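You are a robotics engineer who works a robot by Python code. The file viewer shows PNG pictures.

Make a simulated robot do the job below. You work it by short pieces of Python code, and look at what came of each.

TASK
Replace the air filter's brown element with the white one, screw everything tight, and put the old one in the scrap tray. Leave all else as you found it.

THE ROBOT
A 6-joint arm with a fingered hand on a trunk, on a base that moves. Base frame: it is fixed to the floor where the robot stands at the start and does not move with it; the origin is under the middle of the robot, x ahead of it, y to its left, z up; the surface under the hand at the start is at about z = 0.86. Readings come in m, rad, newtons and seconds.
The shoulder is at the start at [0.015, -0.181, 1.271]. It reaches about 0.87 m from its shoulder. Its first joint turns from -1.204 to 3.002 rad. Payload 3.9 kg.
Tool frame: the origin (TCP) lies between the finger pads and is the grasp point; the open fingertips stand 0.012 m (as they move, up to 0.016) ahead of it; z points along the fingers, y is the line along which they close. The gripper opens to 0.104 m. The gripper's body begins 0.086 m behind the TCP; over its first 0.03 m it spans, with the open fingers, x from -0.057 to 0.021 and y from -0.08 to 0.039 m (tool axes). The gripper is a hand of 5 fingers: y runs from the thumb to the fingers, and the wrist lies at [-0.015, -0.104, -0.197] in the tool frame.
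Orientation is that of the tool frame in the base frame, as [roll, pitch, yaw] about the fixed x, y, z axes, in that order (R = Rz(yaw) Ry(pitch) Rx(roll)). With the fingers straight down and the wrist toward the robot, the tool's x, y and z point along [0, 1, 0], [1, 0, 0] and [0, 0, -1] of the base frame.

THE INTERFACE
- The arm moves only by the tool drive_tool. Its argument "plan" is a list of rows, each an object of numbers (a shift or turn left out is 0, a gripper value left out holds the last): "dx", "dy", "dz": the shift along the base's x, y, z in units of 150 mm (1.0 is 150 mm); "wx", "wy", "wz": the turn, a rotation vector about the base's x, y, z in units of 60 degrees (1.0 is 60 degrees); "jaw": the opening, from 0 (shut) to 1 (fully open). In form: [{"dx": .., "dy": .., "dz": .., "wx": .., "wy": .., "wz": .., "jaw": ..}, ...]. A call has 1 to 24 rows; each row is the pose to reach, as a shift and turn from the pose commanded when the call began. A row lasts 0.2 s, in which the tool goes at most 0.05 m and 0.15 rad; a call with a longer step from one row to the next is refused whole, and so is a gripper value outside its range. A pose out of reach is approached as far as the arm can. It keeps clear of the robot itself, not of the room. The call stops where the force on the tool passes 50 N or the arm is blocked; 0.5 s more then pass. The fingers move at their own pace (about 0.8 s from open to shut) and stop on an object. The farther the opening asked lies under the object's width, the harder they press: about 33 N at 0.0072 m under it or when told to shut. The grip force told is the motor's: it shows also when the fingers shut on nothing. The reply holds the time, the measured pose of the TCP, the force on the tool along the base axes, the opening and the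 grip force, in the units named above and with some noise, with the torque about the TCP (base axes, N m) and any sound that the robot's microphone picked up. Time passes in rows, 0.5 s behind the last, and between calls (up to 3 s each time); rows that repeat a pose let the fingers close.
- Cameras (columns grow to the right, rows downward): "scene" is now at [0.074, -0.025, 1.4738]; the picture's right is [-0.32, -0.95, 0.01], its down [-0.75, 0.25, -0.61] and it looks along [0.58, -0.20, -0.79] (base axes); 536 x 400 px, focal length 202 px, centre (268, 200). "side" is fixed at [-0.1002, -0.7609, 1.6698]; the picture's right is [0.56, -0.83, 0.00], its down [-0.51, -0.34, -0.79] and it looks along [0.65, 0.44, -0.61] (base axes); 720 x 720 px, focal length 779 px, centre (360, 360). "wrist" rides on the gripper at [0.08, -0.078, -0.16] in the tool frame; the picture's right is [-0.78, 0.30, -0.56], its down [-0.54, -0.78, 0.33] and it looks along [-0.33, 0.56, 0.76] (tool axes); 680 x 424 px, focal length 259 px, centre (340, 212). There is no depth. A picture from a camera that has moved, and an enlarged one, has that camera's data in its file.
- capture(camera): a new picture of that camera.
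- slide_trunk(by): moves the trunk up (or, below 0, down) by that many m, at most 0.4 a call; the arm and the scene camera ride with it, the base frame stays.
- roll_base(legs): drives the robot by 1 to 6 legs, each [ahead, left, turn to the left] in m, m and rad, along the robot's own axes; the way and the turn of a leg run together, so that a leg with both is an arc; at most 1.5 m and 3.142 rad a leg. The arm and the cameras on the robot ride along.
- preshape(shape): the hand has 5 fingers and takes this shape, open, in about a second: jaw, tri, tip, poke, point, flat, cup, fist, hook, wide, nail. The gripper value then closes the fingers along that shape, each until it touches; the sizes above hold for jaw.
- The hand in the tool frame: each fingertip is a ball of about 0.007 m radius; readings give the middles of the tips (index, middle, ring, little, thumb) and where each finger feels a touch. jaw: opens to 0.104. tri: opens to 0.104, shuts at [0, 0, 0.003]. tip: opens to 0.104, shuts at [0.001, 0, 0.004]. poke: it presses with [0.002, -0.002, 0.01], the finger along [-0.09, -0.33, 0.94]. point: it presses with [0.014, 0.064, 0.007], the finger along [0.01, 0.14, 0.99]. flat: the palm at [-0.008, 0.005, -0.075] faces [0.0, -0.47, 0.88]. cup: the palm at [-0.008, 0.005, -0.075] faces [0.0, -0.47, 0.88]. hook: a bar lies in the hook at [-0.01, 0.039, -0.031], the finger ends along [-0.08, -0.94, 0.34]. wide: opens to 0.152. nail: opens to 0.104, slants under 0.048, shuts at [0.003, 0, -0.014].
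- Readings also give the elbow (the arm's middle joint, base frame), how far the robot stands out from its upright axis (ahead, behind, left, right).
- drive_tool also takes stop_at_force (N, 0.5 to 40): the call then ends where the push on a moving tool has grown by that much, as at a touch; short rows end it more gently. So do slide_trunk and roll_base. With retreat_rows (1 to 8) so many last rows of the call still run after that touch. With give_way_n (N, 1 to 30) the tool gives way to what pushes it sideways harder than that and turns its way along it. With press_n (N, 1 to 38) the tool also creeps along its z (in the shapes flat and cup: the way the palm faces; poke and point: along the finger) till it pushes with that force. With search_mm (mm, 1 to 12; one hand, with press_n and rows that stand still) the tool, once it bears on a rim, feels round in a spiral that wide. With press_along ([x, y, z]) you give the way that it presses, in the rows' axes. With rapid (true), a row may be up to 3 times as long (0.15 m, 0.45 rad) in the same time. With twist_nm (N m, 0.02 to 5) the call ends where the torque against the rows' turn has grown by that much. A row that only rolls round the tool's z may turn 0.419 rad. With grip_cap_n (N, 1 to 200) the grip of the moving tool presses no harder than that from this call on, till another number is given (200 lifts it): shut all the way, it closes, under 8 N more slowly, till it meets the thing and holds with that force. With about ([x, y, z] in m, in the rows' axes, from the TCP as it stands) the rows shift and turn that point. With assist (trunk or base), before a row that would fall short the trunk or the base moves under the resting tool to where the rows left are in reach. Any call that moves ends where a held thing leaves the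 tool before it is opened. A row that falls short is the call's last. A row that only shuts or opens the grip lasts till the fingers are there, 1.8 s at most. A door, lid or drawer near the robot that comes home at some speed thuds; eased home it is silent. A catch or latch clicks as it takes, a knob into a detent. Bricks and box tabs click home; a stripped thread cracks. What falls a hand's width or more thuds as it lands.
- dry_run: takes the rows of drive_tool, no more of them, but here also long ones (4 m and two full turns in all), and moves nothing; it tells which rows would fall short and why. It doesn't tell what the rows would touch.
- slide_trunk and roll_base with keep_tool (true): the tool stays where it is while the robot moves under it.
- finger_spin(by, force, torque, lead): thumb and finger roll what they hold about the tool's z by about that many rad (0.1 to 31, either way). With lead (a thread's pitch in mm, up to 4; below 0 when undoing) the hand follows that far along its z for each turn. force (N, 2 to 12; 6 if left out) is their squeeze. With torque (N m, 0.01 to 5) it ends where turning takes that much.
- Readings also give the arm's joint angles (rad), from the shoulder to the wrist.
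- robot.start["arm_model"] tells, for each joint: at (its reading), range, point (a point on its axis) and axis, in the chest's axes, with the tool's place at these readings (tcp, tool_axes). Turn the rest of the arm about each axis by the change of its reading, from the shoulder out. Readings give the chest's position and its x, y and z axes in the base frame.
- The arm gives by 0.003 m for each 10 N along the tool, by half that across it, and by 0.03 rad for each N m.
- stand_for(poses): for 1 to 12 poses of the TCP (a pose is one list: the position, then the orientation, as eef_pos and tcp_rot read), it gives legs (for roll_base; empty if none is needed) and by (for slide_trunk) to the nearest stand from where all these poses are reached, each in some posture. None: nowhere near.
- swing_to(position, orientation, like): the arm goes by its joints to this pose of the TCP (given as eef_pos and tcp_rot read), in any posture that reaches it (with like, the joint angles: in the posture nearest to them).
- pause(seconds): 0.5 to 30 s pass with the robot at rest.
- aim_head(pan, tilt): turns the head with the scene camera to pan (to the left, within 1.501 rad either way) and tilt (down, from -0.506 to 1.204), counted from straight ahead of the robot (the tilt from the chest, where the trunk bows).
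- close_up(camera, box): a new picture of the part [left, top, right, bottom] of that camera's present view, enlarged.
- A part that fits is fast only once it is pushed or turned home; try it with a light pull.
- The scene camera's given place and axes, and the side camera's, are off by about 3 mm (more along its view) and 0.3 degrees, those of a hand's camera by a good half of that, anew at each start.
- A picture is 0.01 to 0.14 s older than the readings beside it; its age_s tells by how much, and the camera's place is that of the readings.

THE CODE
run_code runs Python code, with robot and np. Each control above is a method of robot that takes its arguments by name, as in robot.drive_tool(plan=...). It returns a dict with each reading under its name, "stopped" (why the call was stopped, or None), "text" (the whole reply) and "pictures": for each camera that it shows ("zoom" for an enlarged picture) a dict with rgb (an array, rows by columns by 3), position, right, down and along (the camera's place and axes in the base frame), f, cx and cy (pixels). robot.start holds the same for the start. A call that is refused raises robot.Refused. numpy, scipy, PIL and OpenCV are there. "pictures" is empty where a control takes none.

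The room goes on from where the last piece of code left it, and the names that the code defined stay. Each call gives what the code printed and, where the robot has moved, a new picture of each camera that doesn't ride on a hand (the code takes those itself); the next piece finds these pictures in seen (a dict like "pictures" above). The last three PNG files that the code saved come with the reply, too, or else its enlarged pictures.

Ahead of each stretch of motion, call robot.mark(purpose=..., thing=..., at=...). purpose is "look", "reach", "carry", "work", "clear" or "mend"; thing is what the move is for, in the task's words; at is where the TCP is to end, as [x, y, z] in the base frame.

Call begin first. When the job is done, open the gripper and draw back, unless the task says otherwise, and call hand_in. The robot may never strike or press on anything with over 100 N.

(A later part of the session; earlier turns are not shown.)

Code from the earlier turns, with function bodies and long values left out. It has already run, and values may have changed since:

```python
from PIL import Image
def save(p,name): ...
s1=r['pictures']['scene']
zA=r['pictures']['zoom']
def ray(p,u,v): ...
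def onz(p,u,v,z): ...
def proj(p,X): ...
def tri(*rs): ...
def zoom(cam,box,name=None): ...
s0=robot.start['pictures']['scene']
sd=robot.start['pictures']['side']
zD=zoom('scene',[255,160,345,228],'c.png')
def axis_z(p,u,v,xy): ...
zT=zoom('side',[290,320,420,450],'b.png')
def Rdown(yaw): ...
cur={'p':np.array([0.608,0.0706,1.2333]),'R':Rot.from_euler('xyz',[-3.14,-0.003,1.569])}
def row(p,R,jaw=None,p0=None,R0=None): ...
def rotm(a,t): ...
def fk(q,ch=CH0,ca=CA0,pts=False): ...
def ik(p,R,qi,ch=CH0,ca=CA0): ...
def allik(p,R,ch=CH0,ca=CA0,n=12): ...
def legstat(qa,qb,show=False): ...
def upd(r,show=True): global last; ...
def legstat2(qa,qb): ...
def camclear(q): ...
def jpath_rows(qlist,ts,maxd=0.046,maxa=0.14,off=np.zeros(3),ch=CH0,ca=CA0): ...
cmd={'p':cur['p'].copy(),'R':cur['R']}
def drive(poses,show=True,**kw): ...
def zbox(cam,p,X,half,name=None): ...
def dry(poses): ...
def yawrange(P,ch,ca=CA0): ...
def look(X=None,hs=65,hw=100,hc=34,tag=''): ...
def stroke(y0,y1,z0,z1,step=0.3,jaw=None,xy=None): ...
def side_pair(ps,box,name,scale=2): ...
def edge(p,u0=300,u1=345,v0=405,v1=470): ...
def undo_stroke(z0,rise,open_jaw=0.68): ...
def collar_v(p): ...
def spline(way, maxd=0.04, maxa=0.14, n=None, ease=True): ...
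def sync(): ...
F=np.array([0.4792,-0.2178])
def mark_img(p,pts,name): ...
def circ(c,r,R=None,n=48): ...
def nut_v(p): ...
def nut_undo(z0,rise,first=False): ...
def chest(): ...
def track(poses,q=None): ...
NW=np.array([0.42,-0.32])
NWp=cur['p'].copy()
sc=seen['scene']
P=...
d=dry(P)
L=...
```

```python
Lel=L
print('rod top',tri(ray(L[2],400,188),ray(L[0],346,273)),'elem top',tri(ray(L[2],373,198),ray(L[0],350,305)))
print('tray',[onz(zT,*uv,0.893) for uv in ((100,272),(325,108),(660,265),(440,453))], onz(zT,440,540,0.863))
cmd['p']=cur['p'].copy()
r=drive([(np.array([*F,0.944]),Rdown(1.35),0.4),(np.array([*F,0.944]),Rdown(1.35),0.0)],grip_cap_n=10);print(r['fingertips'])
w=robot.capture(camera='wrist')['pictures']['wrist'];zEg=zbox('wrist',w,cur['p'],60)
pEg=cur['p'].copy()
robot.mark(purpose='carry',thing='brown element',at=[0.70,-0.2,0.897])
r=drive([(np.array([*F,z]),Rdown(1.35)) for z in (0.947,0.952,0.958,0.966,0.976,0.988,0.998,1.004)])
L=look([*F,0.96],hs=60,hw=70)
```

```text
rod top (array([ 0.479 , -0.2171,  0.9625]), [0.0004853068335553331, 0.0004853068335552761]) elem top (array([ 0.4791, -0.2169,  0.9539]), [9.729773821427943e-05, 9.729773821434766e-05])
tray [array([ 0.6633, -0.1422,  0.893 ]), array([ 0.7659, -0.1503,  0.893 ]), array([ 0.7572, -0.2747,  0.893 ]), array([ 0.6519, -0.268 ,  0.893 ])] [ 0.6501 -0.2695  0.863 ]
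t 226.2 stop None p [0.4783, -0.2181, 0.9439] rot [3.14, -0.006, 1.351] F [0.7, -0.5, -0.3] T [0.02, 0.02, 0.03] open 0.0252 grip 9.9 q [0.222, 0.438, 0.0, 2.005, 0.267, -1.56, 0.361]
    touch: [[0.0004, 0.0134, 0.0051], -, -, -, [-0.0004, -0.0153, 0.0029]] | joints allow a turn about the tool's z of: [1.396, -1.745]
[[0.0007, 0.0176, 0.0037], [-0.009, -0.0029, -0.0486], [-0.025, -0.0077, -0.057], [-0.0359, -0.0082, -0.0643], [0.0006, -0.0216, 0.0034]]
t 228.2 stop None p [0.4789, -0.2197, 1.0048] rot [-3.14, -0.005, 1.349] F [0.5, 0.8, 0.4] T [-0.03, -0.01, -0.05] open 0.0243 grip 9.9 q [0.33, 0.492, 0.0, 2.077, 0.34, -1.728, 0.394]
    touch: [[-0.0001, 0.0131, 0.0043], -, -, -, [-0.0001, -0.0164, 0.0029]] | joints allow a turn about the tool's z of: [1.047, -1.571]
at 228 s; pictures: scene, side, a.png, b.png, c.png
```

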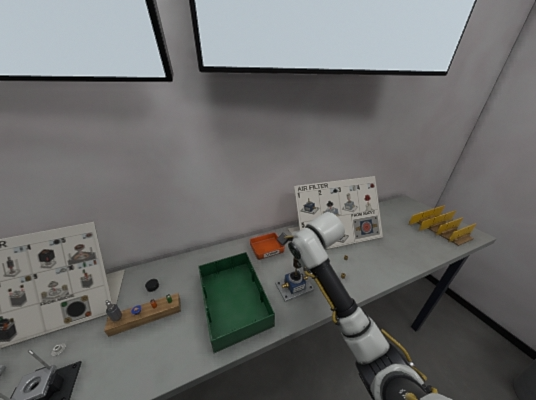

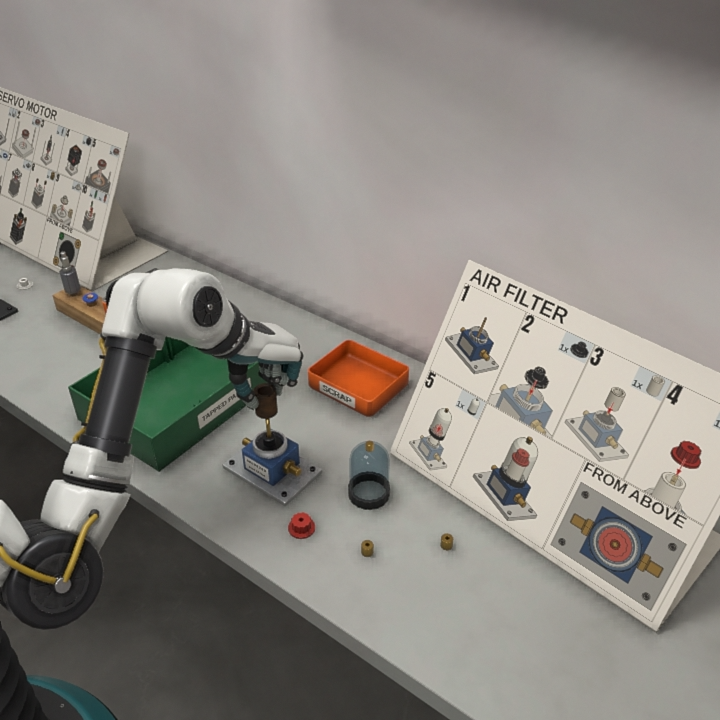

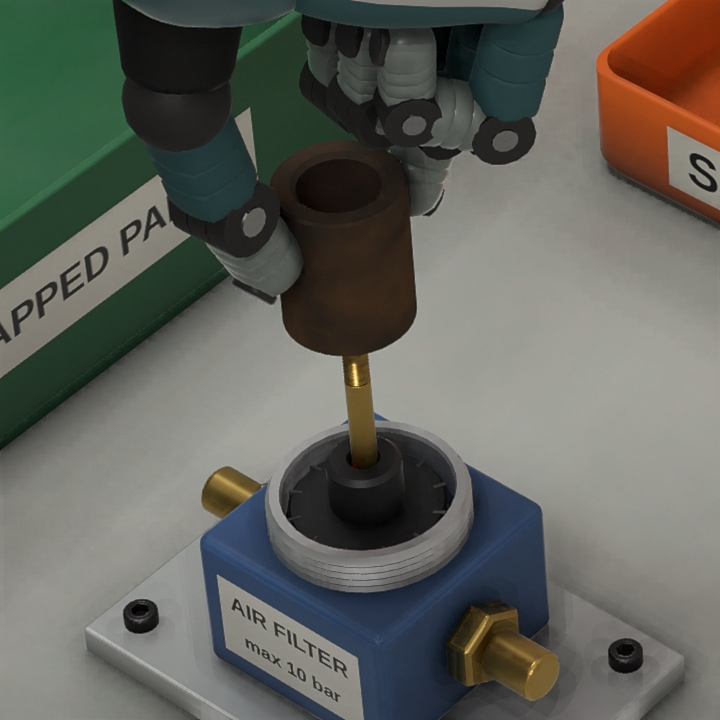

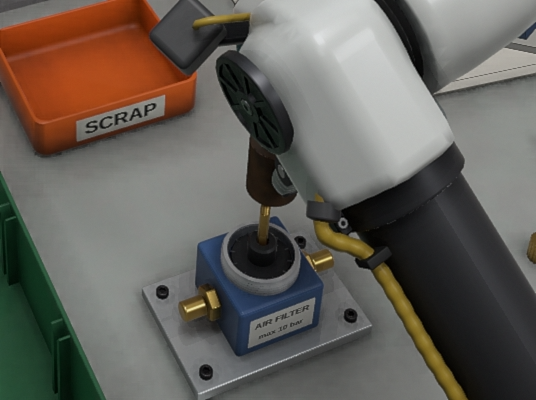

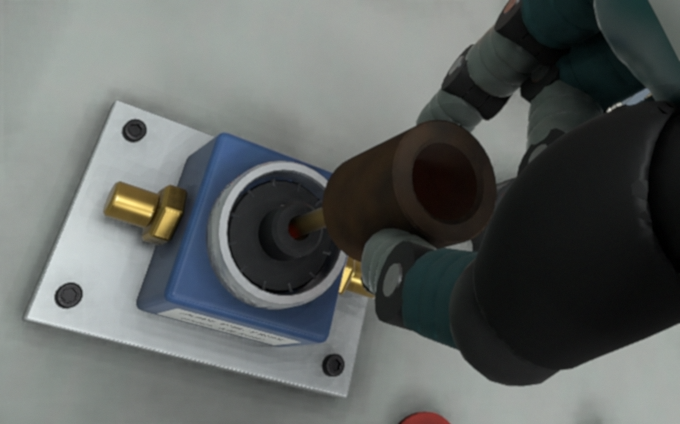

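```python
zEmpty=L[0]
TW=np.array([0.70,-0.205])
P=spline([([0.55,-0.214,1.005],1.4),([0.665,-0.207,0.965],1.48),([*TW,0.925],1.5),([*TW,0.908],1.5)],maxd=0.035)
print(track(P).round(2)[-3:]);d=dry(P+[([*TW,0.89],Rdown(1.5))]);print(d)
if d.startswith('every'):
    r=drive(P)
    if not r['stopped']:
        r=drive([(np.array([*TW,z]),Rdown(1.5)) for z in np.arange(0.905,0.8879,-0.003)],stop_at_force=2.5)
    L=look(hs=60,hw=70)
```

```text
[[ 0.94  0.18  0.91  0.14 -1.19 -0.04  0.  ]
 [ 1.    0.17  0.74  0.13 -1.08 -0.06  0.  ]
 [ 1.    0.17  0.66  0.14 -1.   -0.07  0.  ]]
every row is in reach
t 231.1 stop None p [0.6997, -0.2067, 0.9073] rot [3.141, -0.002, 1.494] F [0.0, 0.3, 0.1] T [0.01, 0.03, 0.03] open 0.0229 grip 10.4 q [0.974, 0.173, 0.0, 0.716, 0.136, -1.03, -0.063]
    touch: [[0.0, 0.0127, 0.0041], -, -, -, [-0.0013, -0.0162, 0.0028]] | joints allow a turn about the tool's z of: [0.873, -0.349]
t 233.0 stop stopped in row 6: the force on the tool changed by as much as was asked; the commanded pose now lies on the row's line, as far along as the tool got p [0.6999, -0.206, 0.8942] rot [3.141, -0.002, 1.494] F [0.7, 0.3, 0.5] T [-0.06, -0.03, 0.02] open 0.0236 grip 9.5 q [0.974, 0.171, 0.0, 0.672, 0.14, -0.986, -0.068]
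    touch: [[0.0002, 0.0129, 0.0044], -, -, -, [-0.0009, -0.0161, 0.0033]] | joints allow a turn about the tool's z of: [0.698, -0.349] | stopped in row 6: the force on the tool changed by as much as was asked; the commanded pose now lies on the row's line, as far along as the tool got
at 233 s; pictures: scene, side, a.png, b.png, c.png
```

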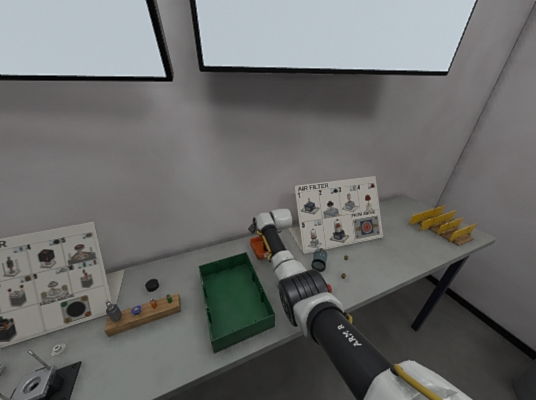

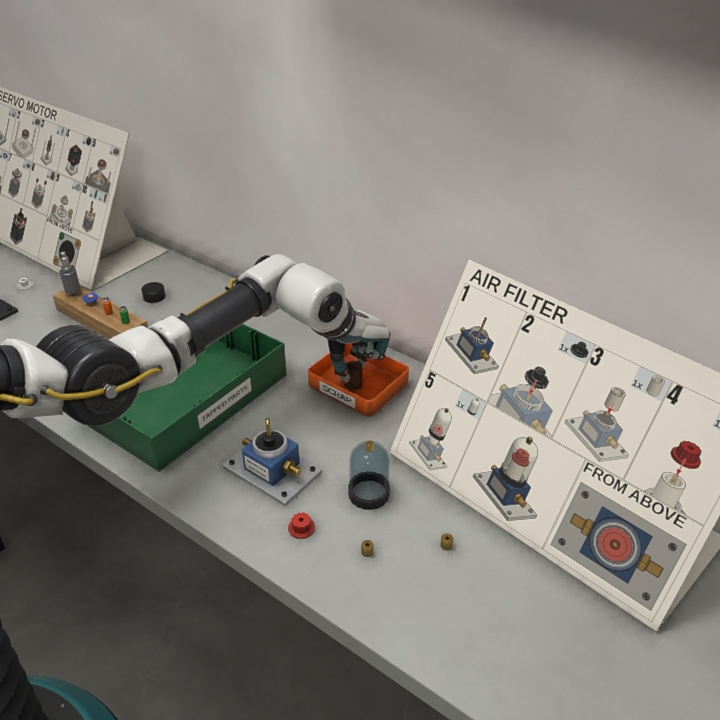

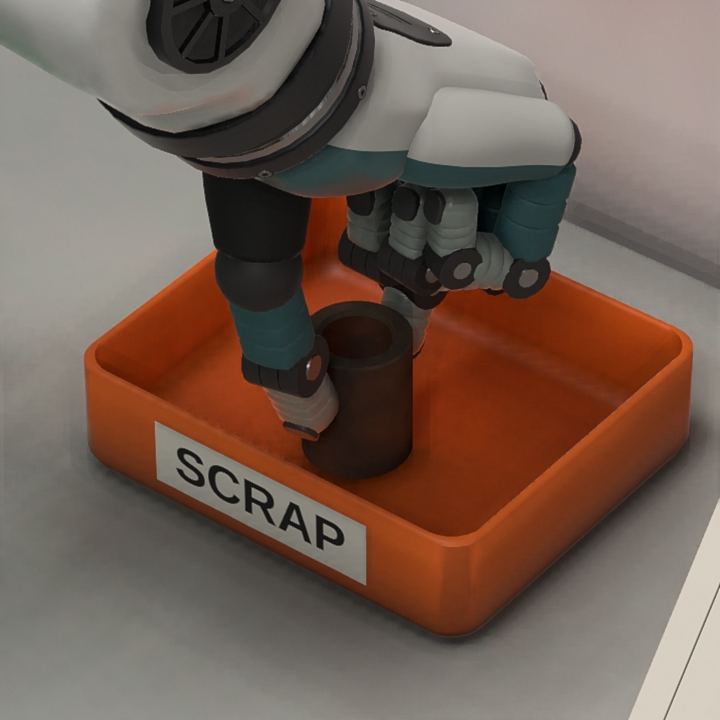

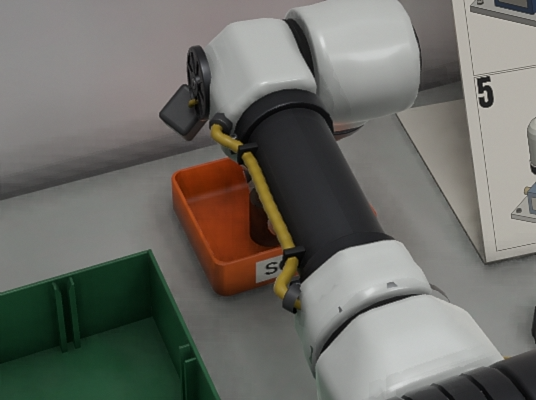

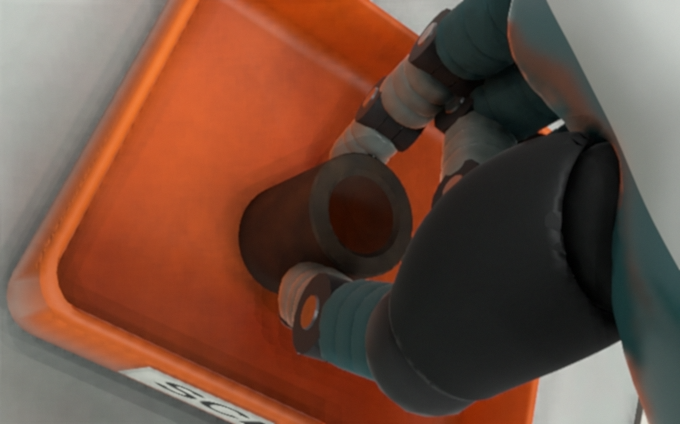

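```python
print('legs',onz(s1,215,253,0),onz(s1,179,268,0))
print('table corner',onz(s1,160,173,0.863),'white table corner',onz(s1,113,212,0.863),onz(s1,113,212,0.76))
print('white top',onz(zA,186,211,0.903),'bottom',onz(zA,199,247,0.863))
print('bearings',onz(zA,154,244,0.871),onz(zA,215,265,0.871))
sc=seen['scene']
zL=zoom('scene',[0,320,107,400],'a.png')
print('rod tips',tri(ray(zA,283,155),ray(s0,38*134/536,190+210*134/536)),tri(ray(zA,385,142),ray(s0,135*134/536,190+142*134/536)))
print('base front',[onz(s1,*uv,0.3) for uv in ((255,299),(212,331),(370,375))])
print('stator',onz(zA,160,72,0.915),'endplate',onz(zA,289,148,0.875),'rotor',onz(zD,118,22,0.97))
```

```text
legs [0.4484 0.7833 0.    ] [0.2156 0.9343 0.    ]
table corner [0.3948 0.825  0.863 ] white table corner [0.1519 0.7988 0.863 ] [0.1659 0.926  0.76  ]
white top [0.4595 0.6192 0.903 ] bottom [0.4623 0.6231 0.863 ]
bearings [0.4424 0.6464 0.871 ] [0.4492 0.5923 0.871 ]
rod tips (array([0.423 , 0.4436, 1.0648]), [0.011283916463889682, 0.011283916463889933]) (array([0.4388, 0.3859, 1.0853]), [0.008642043620936042, 0.008642043620935872])
base front [array([0.28  , 0.2684, 0.3   ]), array([0.0474, 0.3681, 0.3   ]), array([ 0.2863, -0.3352,  0.3   ])]
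stator [0.561  0.7398 0.915 ] endplate [0.575  0.6291 0.875 ] rotor [0.6042 0.346  0.97  ]
at 233 s; pictures: a.png
```

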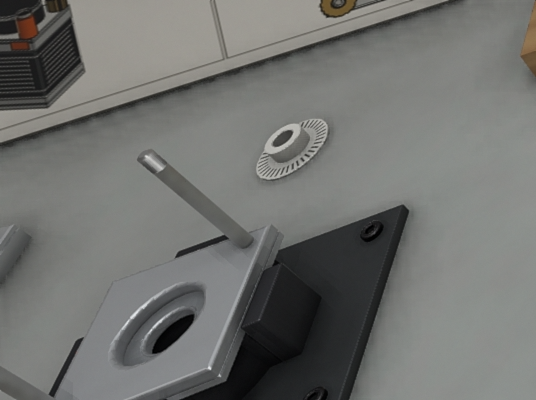

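```python
robot.mark(purpose='clear',thing='brown element',at=[0.498,-0.103,1.05])
P=[(cmd['p'].copy(),cmd['R'],0.47)]
P+=spline([([*cmd['p'][:2],0.925],1.5,0.47),([0.66,-0.19,0.985],1.52,0.5),([0.56,-0.135,1.04],1.58,0.5),([0.498,-0.103,1.05],1.6,0.5)],maxd=0.04)
print(track(P).round(2)[-2:]);d=dry(P);print(d)
if d.startswith('every'):
    r=drive(P)
    base0=np.array(r['robot x, y, heading']);print(base0,r['stands out'])
    def leg_to(b,tgt):
        th=tgt[2]-b[2];c,s=np.cos(b[2]),np.sin(b[2]);dd=np.array([[c,s],[-s,c]])@(np.array(tgt[:2])-b[:2])
        V=np.eye(2) if abs(th)<1e-6 else np.array([[np.sin(th),np.cos(th)-1],[1-np.cos(th),np.sin(th)]])/th
        return [*map(float,np.linalg.solve(V,dd)),float(th)]
    lg=leg_to(base0,[-0.08,0.52,0.62]);print(lg)
    robot.mark(purpose='reach',thing='white element',at=[0.461,0.621,0.893])
    r=upd(robot.roll_base(legs=[lg]));print(r['robot x, y, heading'])
    sync()
    w=robot.capture(camera='wrist')['pictures']['wrist'];save(w,'a.png')
    zWw=zbox('wrist',w,[0.461,0.621,0.89],50,'c.png')
    sc=robot.capture(camera='scene')['pictures']['scene'];zWs=zbox('scene',sc,[0.461,0.621,0.89],34,'b.png')
```

```text
[[ 0.59  0.08  1.97  0.1  -1.9   0.02  0.  ]
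 [ 0.56  0.04  2.06  0.06 -1.96  0.    0.  ]]
every row is in reach
t 237.1 stop None p [0.4961, -0.1012, 1.0508] rot [3.141, -0.005, 1.595] F [0.7, 0.6, 0.5] T [0.0, 0.0, -0.06] open 0.0515 grip 0.1 q [0.559, 0.031, 0.0, 2.072, 0.052, -1.965, 0.003]
    joints allow a turn about the tool's z of: [0.698, -1.047]
[-0.0004  0.1288  0.002 ] [0.55, 0.312, 0.284, 0.296]
[0.044636946740901746, 0.40317722865460554, 0.618]
t 240.3 stop None p [0.4614, 0.6171, 1.0508] rot [-3.14, -0.004, 2.225] F [-1.5, -0.8, -0.1] T [0.03, 0.0, 0.02] open 0.0515 grip 0.1 q [0.56, 0.033, 0.0, 2.073, 0.059, -1.967, -0.002]
[-0.0793, 0.5207, 0.622]
at 240 s; pictures: scene, side, a.png, c.png, b.png
```

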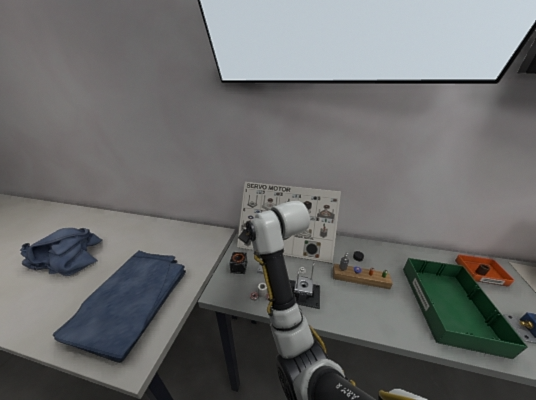

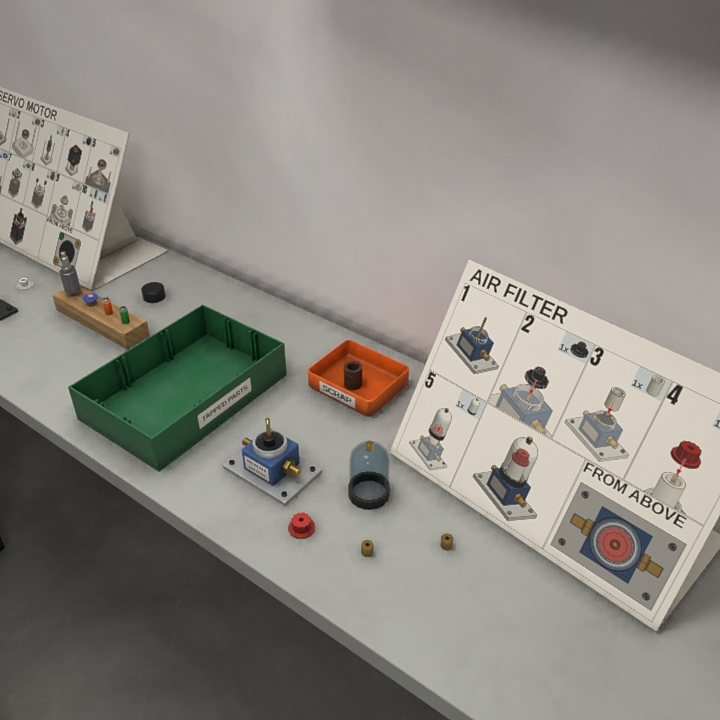

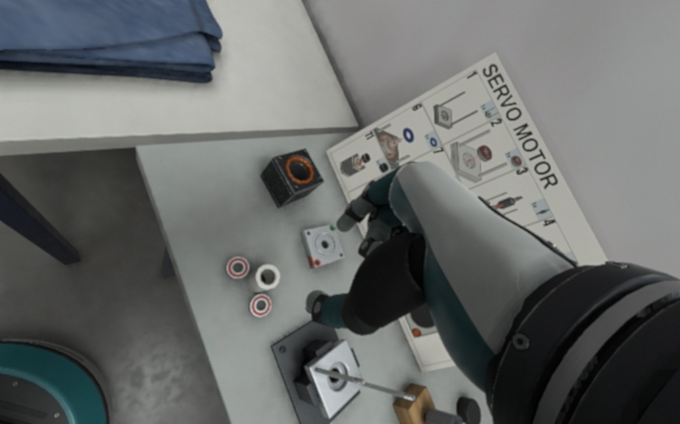

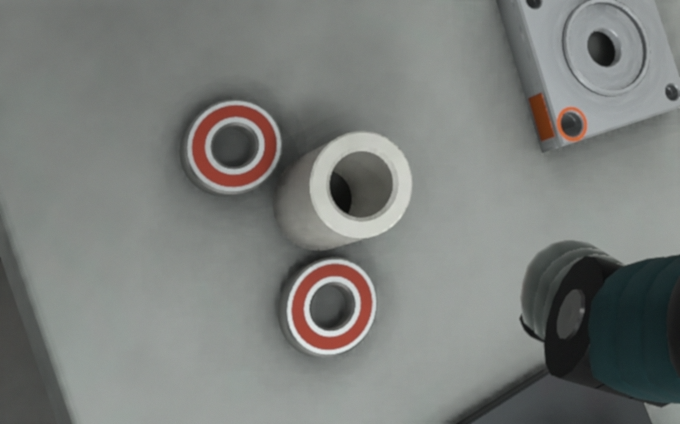

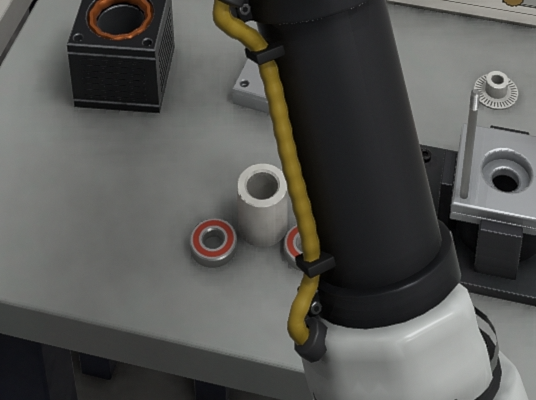

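```python
print(tri(ray(zWw,361,185),ray(zWs,262,185)),tri(ray(zWw,361,185),ray(zA,186,211)),tri(ray(zWs,262,185),ray(zA,186,211)))
for z in (0.901,0.903,0.905): print(onz(zWw,361,185,z),onz(zWs,262,185,z))
X=onz(zWw,361,185,0.903); print('dia',102/zWw['f']*((X-zWw['position'])@zWw['along']))
print('tie rod',tri(ray(zWs,475,93),ray(zA,283,155)),tri(ray(w,410,398),ray(zA,283,155)))
```

```text
(array([0.4682, 0.6256, 0.8935]), [0.000359484382201103, 0.0003594843822008823]) (array([0.4656, 0.6258, 0.8966]), [0.001564650048750012, 0.001564650048750174]) (array([0.4641, 0.6252, 0.8975]), [0.0007364702133438663, 0.000736470213343885])
[0.4656 0.6255 0.901 ] [0.4624 0.6247 0.901 ]
[0.4648 0.6255 0.903 ] [0.4609 0.6244 0.903 ]
[0.4641 0.6256 0.905 ] [0.4595 0.6241 0.905 ]
dia 0.0285899877521081
tie rod (array([0.4657, 0.5084, 0.9976]), [0.0006936584848236451, 0.0006936584848236145]) (array([0.4659, 0.4923, 1.0236]), [0.017373218405396015, 0.017373218405395675])
at 240 s; pictures: none, as the robot has not moved
```

```python
WE=np.array([0.465,0.6255])
P=spline([([*WE,0.99],2.15,0.5),([*WE,0.928],2.1,0.5)],maxd=0.03)
d=dry(P+[([*WE,0.888],Rdown(2.1))]);print(d)
if d.startswith('every'):
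    r=drive(P)
    w=robot.capture(camera='wrist')['pictures']['wrist'];zWw2=zbox('wrist',w,[*WE,0.90],60,'c.png')
    sc=robot.capture(camera='scene')['pictures']['scene'];zbox('scene',sc,[0.461,0.58,0.95],50,'b.png')
```

```text
every row is in reach
t 242.4 stop None p [0.4639, 0.6243, 0.9273] rot [-3.141, 0.002, 2.103] F [0.7, 0.2, 0.5] T [0.03, -0.01, 0.02] open 0.0515 grip 0.0 q [0.319, -0.042, 0.0, 1.92, -0.094, -1.576, 0.054]
    joints allow a turn about the tool's z of: [0.349, -1.571]
at 242 s; pictures: scene, side, c.png, b.png
```

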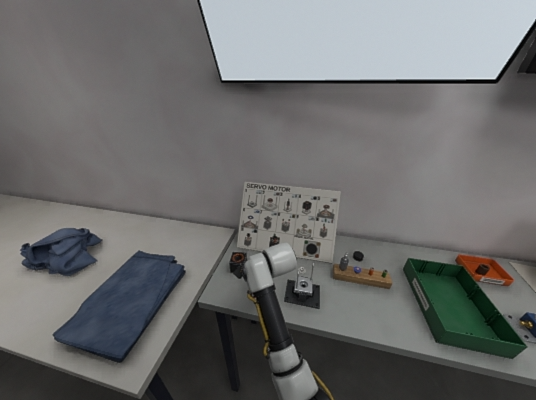

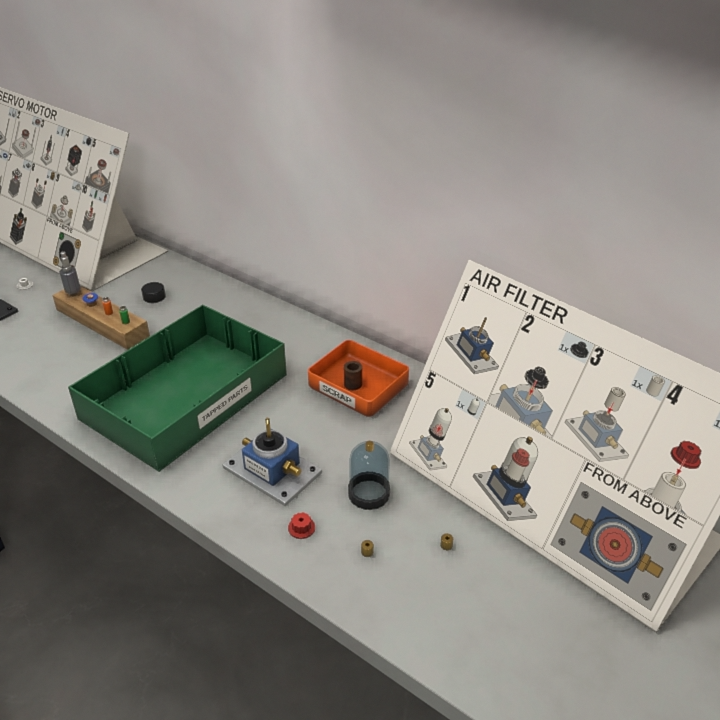

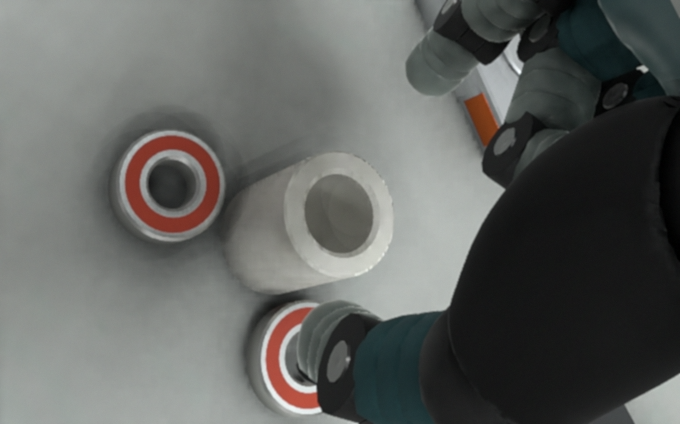

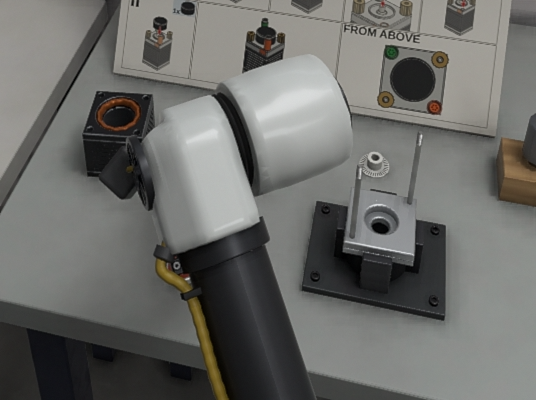

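```python
print(tri(ray(zWw,361,185),ray(zWw2,339,214)),tri(ray(zWs,262,185),ray(zWw2,339,214)))
for z in (0.897,0.899,0.901,0.903): print(onz(zWw,361,185,z),onz(zWw2,339,214,z))
X=onz(zWw2,339,214,0.901)
mark_img(zWw2,[(circ(X,0.015),'red'),(circ(X-[0,0,0.04],0.015),'blue'),(circ(X,0.0095),'red')],'a.png')
Xb=onz(Lel[2],373,198,0.954)
mark_img(Lel[2],[(circ(Xb,0.015),'red'),(circ(Xb-[0,0,0.04],0.015),'blue'),(circ(Xb,0.0095),'red')],'b.png')
print(X,Xb)
```

```text
(array([0.4673, 0.625 , 0.8957]), [0.00045435779789138004, 0.00045435779789133825]) (array([0.4654, 0.6251, 0.8977]), [0.00044281706555816634, 0.00044281706555832523])
[0.4671 0.6254 0.897 ] [0.4663 0.6248 0.897 ]
[0.4663 0.6254 0.899 ] [0.4651 0.6251 0.899 ]
[0.4656 0.6255 0.901 ] [0.4639 0.6254 0.901 ]
[0.4648 0.6255 0.903 ] [0.4628 0.6257 0.903 ]
[0.4639 0.6254 0.901 ] [ 0.4791 -0.2168  0.954 ]
at 242 s; pictures: a.png, b.png
```

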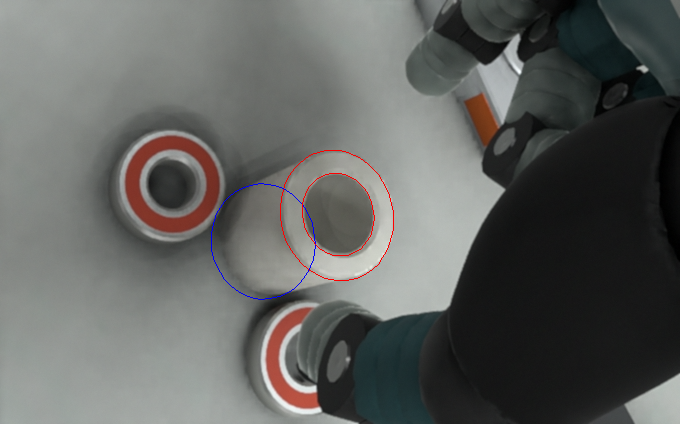

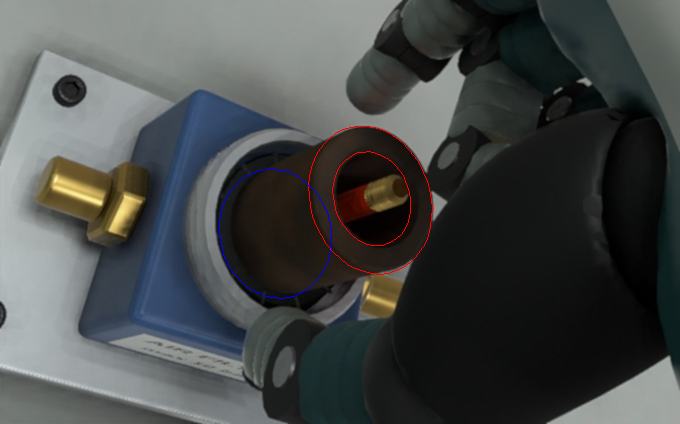

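```python
WE=np.array([0.4667,0.6243])
cmd['p']=cur['p'].copy()
P=[(np.array([*WE,z]),Rdown(2.1),0.46) for z in (0.917,0.903,0.893,0.8885,0.8885)]
r=drive(P)
w=robot.capture(camera='wrist')['pictures']['wrist'];zW3_=zbox('wrist',w,cur['p'],60,'a.png')
print(onz(zW3_,340,212,0.897))
err=np.array([*WE,0.888])-cur['p'];print(err)
if abs(r['ft_force'][2])<2.5 and np.linalg.norm(err[:2])<0.0016:
    r=drive([(cmd['p'].copy(),cmd['R'],0.0)],grip_cap_n=10);print(r['fingertips'])
    w=robot.capture(camera='wrist')['pictures']['wrist'];zWg=zbox('wrist',w,cur['p'],60,'b.png');pWg=cur['p'].copy()
    Image.fromarray(zEg['rgb']).save('c.png')
```

```text
t 243.6 stop None p [0.4676, 0.624, 0.8883] rot [-3.141, 0.001, 2.103] F [-0.8, -0.6, -0.4] T [0.0, -0.01, 0.0] open 0.0475 grip 0.0 q [0.271, -0.03, 0.0, 1.847, -0.084, -1.456, 0.068]
    joints allow a turn about the tool's z of: [0.349, -1.745]
[0.4618 0.6257 0.897 ]
[-0.0009  0.0003 -0.0003]
t 245.3 stop None p [0.4678, 0.6241, 0.8885] rot [-3.141, 0.002, 2.103] F [-0.6, 0.6, -0.4] T [-0.03, 0.03, -0.01] open 0.0256 grip 9.7 q [0.271, -0.03, 0.0, 1.847, -0.084, -1.456, 0.066]
    mean force: [0.24, -0.05, 0.16] | touch: [[0.0012, 0.0135, 0.004], -, -, -, [-0.0009, -0.0161, 0.003]] | joints allow a turn about the tool's z of: [0.349, -1.745]
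[[0.0007, 0.0181, 0.0038], [-0.0084, -0.0036, -0.052], [-0.0246, -0.0064, -0.0583], [-0.0366, -0.0078, -0.0649], [0.0007, -0.0215, 0.0039]]
at 245 s; pictures: scene, side, a.png, b.png, c.png
```

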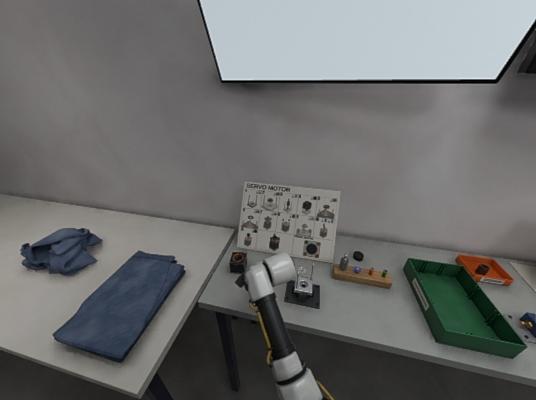

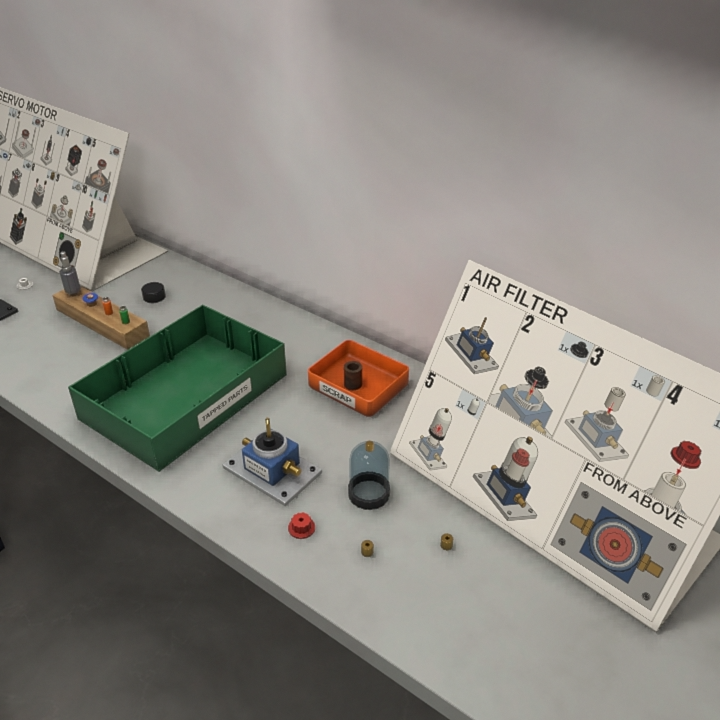

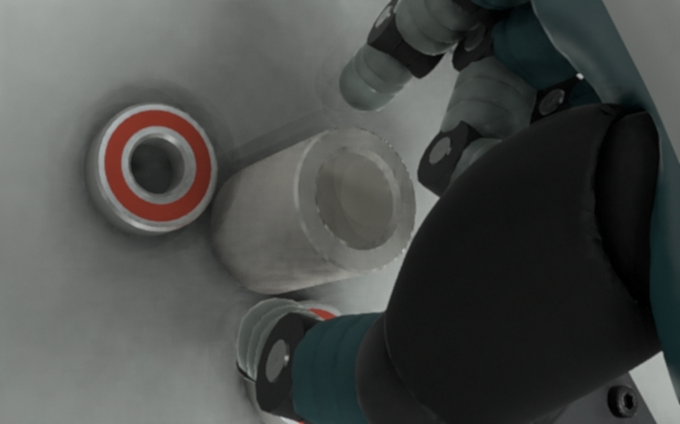

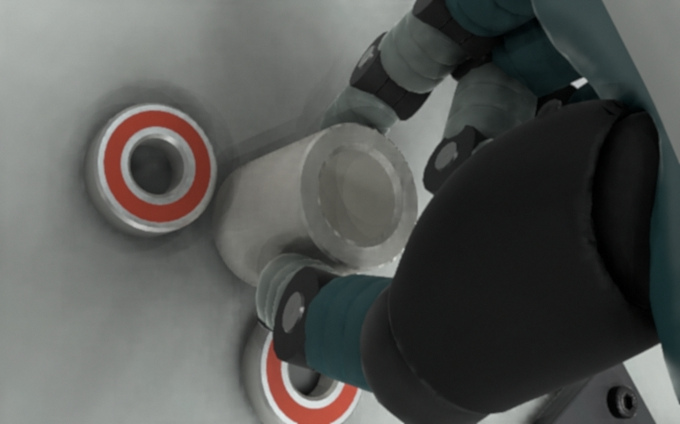

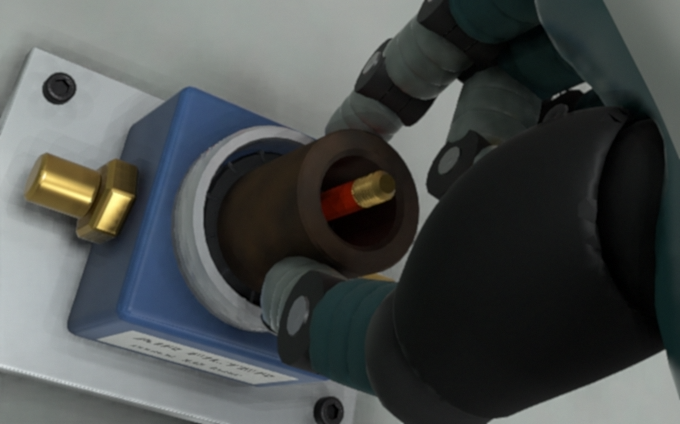

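```python
robot.mark(purpose='carry',thing='white element',at=[*F,0.9445])
P=spline([([*WE,0.92],2.1),([0.467,0.62,1.0],2.17),([0.472,0.617,1.058],2.22)],maxd=0.035)
d=dry(P);print(d)
if d.startswith('every'):
    r=drive(P)
    w=robot.capture(camera='wrist')['pictures']['wrist'];zbox('wrist',w,[*WE,0.89],100,'a.png')
    if r['opening']>0.02 and r['grasp_force']>5:
        lg=leg_to(np.array(r['robot x, y, heading']),[0.0,0.129,0.0]);print(lg)
        r=upd(robot.roll_base(legs=[lg]));print(r['robot x, y, heading']);sync()
        w=robot.capture(camera='wrist')['pictures']['wrist'];save(w,'b.png')
        zbox('side',sd,cur['p'],60,'c.png')
```

```text
every row is in reach
t 247.1 stop None p [0.4716, 0.6183, 1.0582] rot [3.137, 0.001, 2.221] F [0.0, 0.3, -0.7] T [0.0, -0.02, 0.01] open 0.0261 grip 10.4 q [0.593, 0.052, 0.0, 2.04, 0.073, -1.962, 0.007]
    touch: [[0.0009, 0.0124, 0.0033], -, -, -, [-0.0011, -0.0162, 0.0029]] | joints allow a turn about the tool's z of: [1.396, -1.047]
[-0.045060897277232025, -0.40355481937245813, -0.622]
t 250.7 stop None p [0.5017, -0.1111, 1.0573] rot [3.138, 0.001, 1.594] F [0.7, -0.2, 0.6] T [0.01, 0.05, 0.04] open 0.0261 grip 10.2 q [0.592, 0.052, 0.0, 2.04, 0.073, -1.962, 0.007]
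    touch: [[0.0005, 0.0129, 0.0046], -, -, -, [-0.0018, -0.0158, 0.0029]]
[-0.0028, 0.132, -0.004]
at 251 s; pictures: scene, side, a.png, b.png, c.png
```

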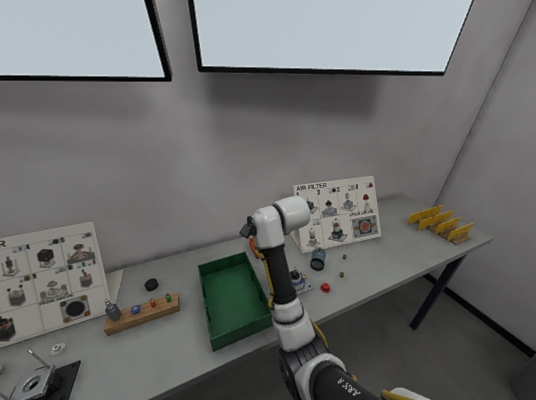

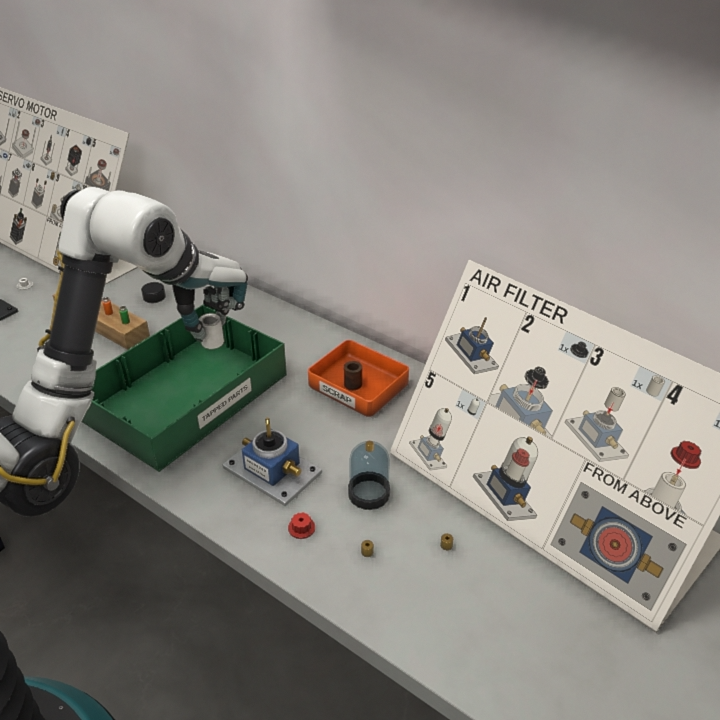

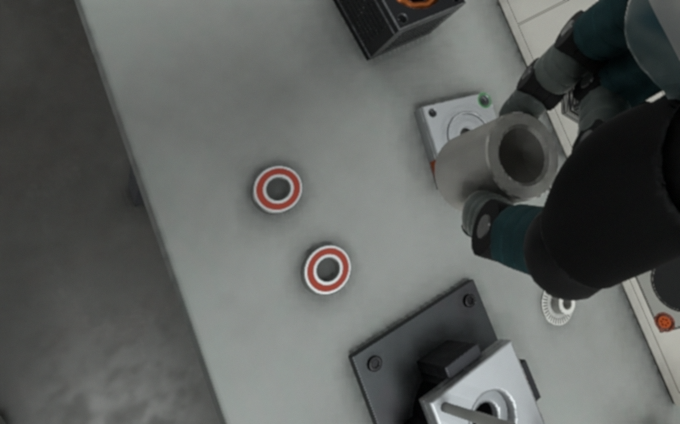

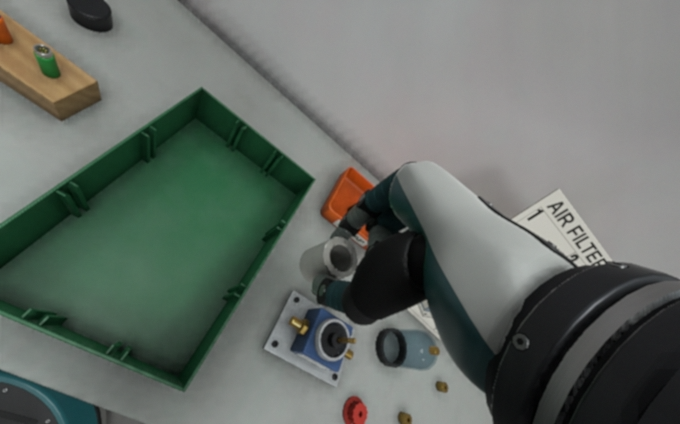

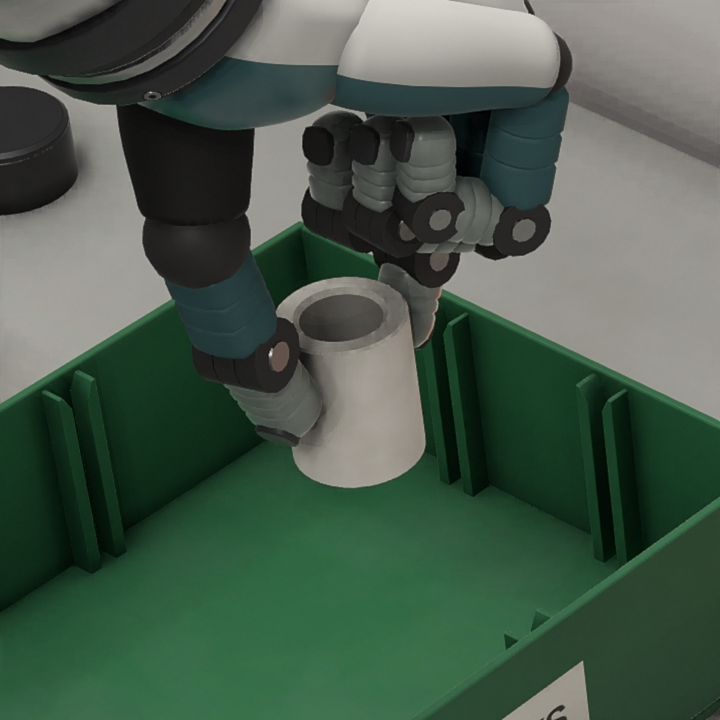

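```python
P=spline([([0.487,-0.185,1.03],1.42),([*F,1.005],1.35),([*F,0.992],1.35)],maxd=0.03)
d=dry(P);print(d)
if d.startswith('every'):
    r=drive(P)
    L=look([*F,0.96],hs=50,hw=60)
    mark_img(L[2],[([*F,0.9625],'yellow'),(circ([*F,0.9205],0.0235),'red'),(circ([*F,0.931],0.009),'red')],'c.png')
```

```text
every row is in reach
t 252.2 stop None p [0.4781, -0.217, 0.9914] rot [-3.14, -0.003, 1.349] F [0.1, 0.3, -1.0] T [0.01, 0.0, 0.03] open 0.0258 grip 10.1 q [0.325, 0.449, 0.0, 2.049, 0.295, -1.702, 0.361]
    touch: [[0.0018, 0.013, 0.004], -, -, -, [0.0003, -0.0163, 0.0034]] | joints allow a turn about the tool's z of: [1.222, -1.571]
at 252 s; pictures: scene, side, a.png, b.png, c.png
```

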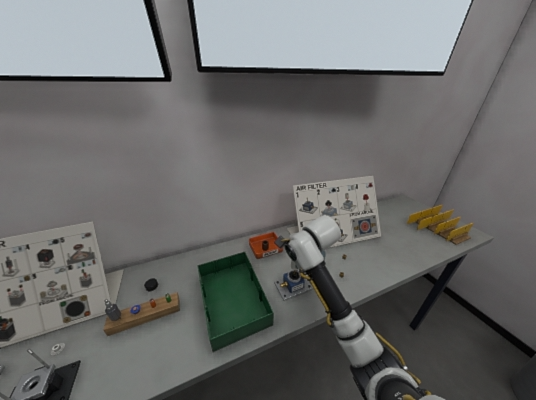

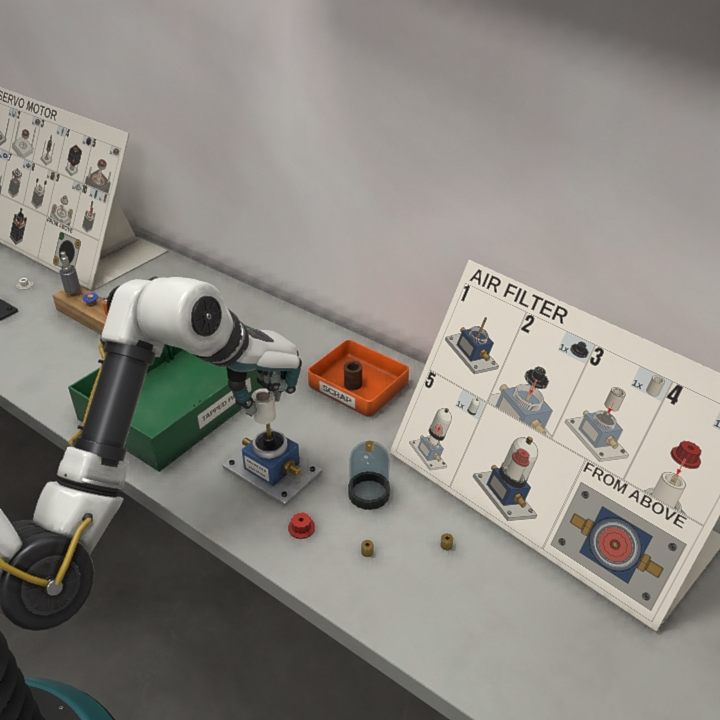

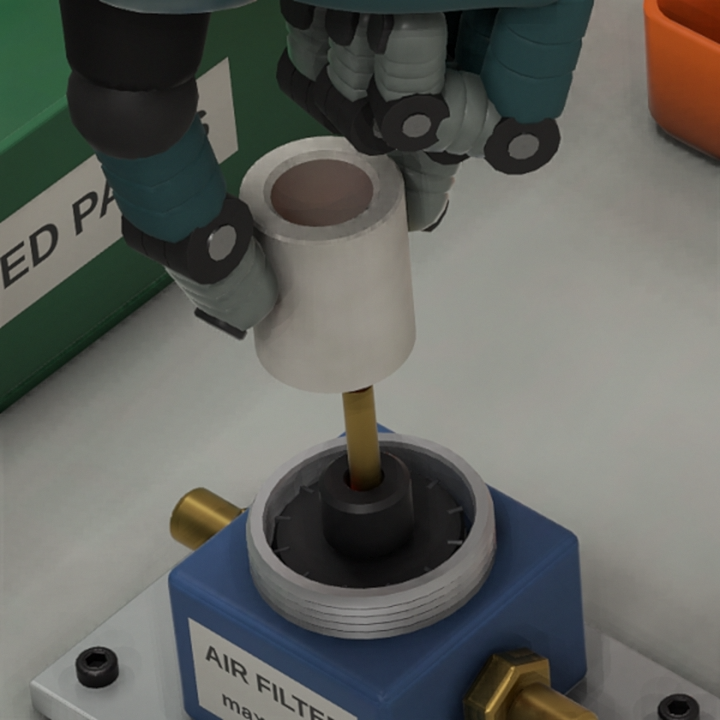

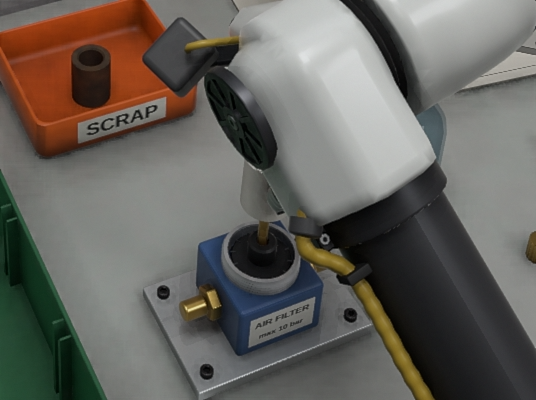

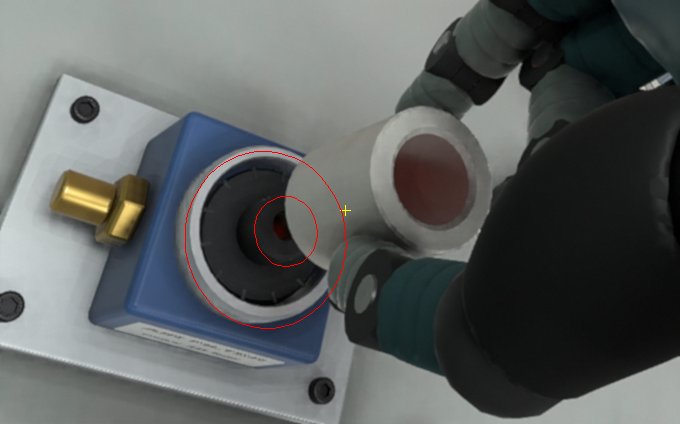

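```python
a=onz(L[2],85,109,0.875);b=onz(L[2],321,390,0.875);print('plate centre now',(a+b)/2)
a=onz(zEg,60,88,0.875);b=onz(zEg,329,411,0.875);print('plate centre before',(a+b)/2, 'tcp',pEg,'brown top',onz(zEg,358,202,0.954))
print('white top',tri(ray(L[2],432,180),ray(L[0],322,190)),onz(L[2],432,180,1.0))
T=onz(L[2],432,180,1.0)
mark_img(L[2],[(circ(T,0.015),'red'),(circ(T-[0,0,0.035],0.015),'blue')],'c.png')
Ts=np.array([*F,1.0])
print(proj(L[0],Ts),proj(L[0],[*F,0.965]),proj(L[0],[*F,0.931]),proj(L[0],[*F,0.9205]))
mark_img(L[0],[(circ(T,0.015),'red'),(circ(T-[0,0,0.035],0.015),'blue'),(circ([*F,0.9205],0.0235),'red'),(circ([*F,0.931],0.009),'red')],'a.png')
```

```text
plate centre now [ 0.4811 -0.2167  0.875 ]
plate centre before [ 0.4802 -0.2166  0.875 ] tcp [ 0.4783 -0.2181  0.9439] brown top [ 0.4778 -0.216   0.954 ]
white top (array([ 0.4769, -0.2152,  1.003 ]), [0.0005942226293166066, 0.0005942226293166182]) [ 0.4787 -0.2174  1.    ]
[344.5698 198.2102] [358.3367 340.2794] [371.1835 472.8531] [375.0507 512.7611]
at 252 s; pictures: c.png, a.png
```

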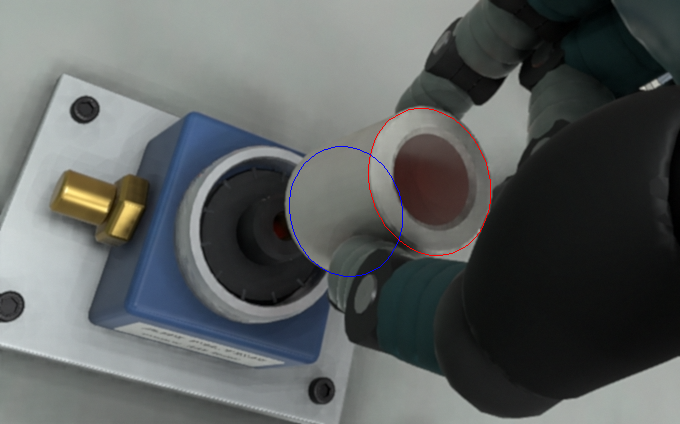

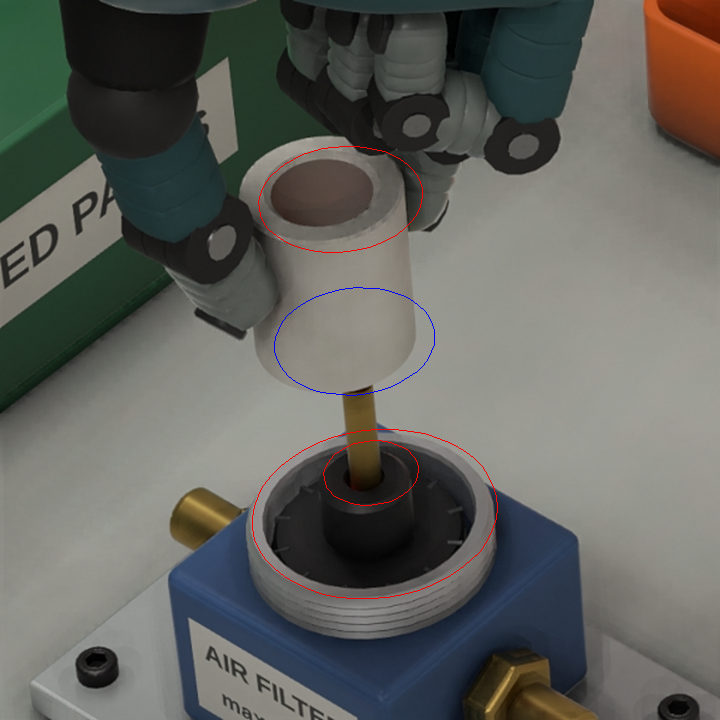

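```python
cmd['p']=cur['p'].copy()
G=np.array([0.4806,-0.2191])
P=[(np.array([*G,z]),Rdown(1.35)) for z in (0.988,0.983,0.978,0.973,0.968,0.963,0.959,0.956,0.953,0.95,0.947,0.944,0.941,0.938)]
r=drive(P,stop_at_force=3)
L=look([*F,0.94],hs=50,hw=60)
```

```text
t 255.8 stop stopped in row 14: the force on the tool changed by as much as was asked; the commanded pose now lies on the row's line, as far along as the tool got p [0.4806, -0.2176, 0.9413] rot [-3.141, -0.003, 1.349] F [0.0, -0.1, -0.2] T [-0.03, 0.02, 0.02] open 0.0247 grip 10.1 q [0.246, 0.41, 0.0, 1.976, 0.244, -1.557, 0.335]
    touch: [[-0.0001, 0.0133, 0.0031], -, -, -, [-0.0009, -0.0156, 0.0032]] | joints allow a turn about the tool's z of: [1.396, -1.745] | stopped in row 14: the force on the tool changed by as much as was asked; the commanded pose now lies on the row's line, as far along as the tool got
at 256 s; pictures: scene, side, a.png, b.png, c.png
```

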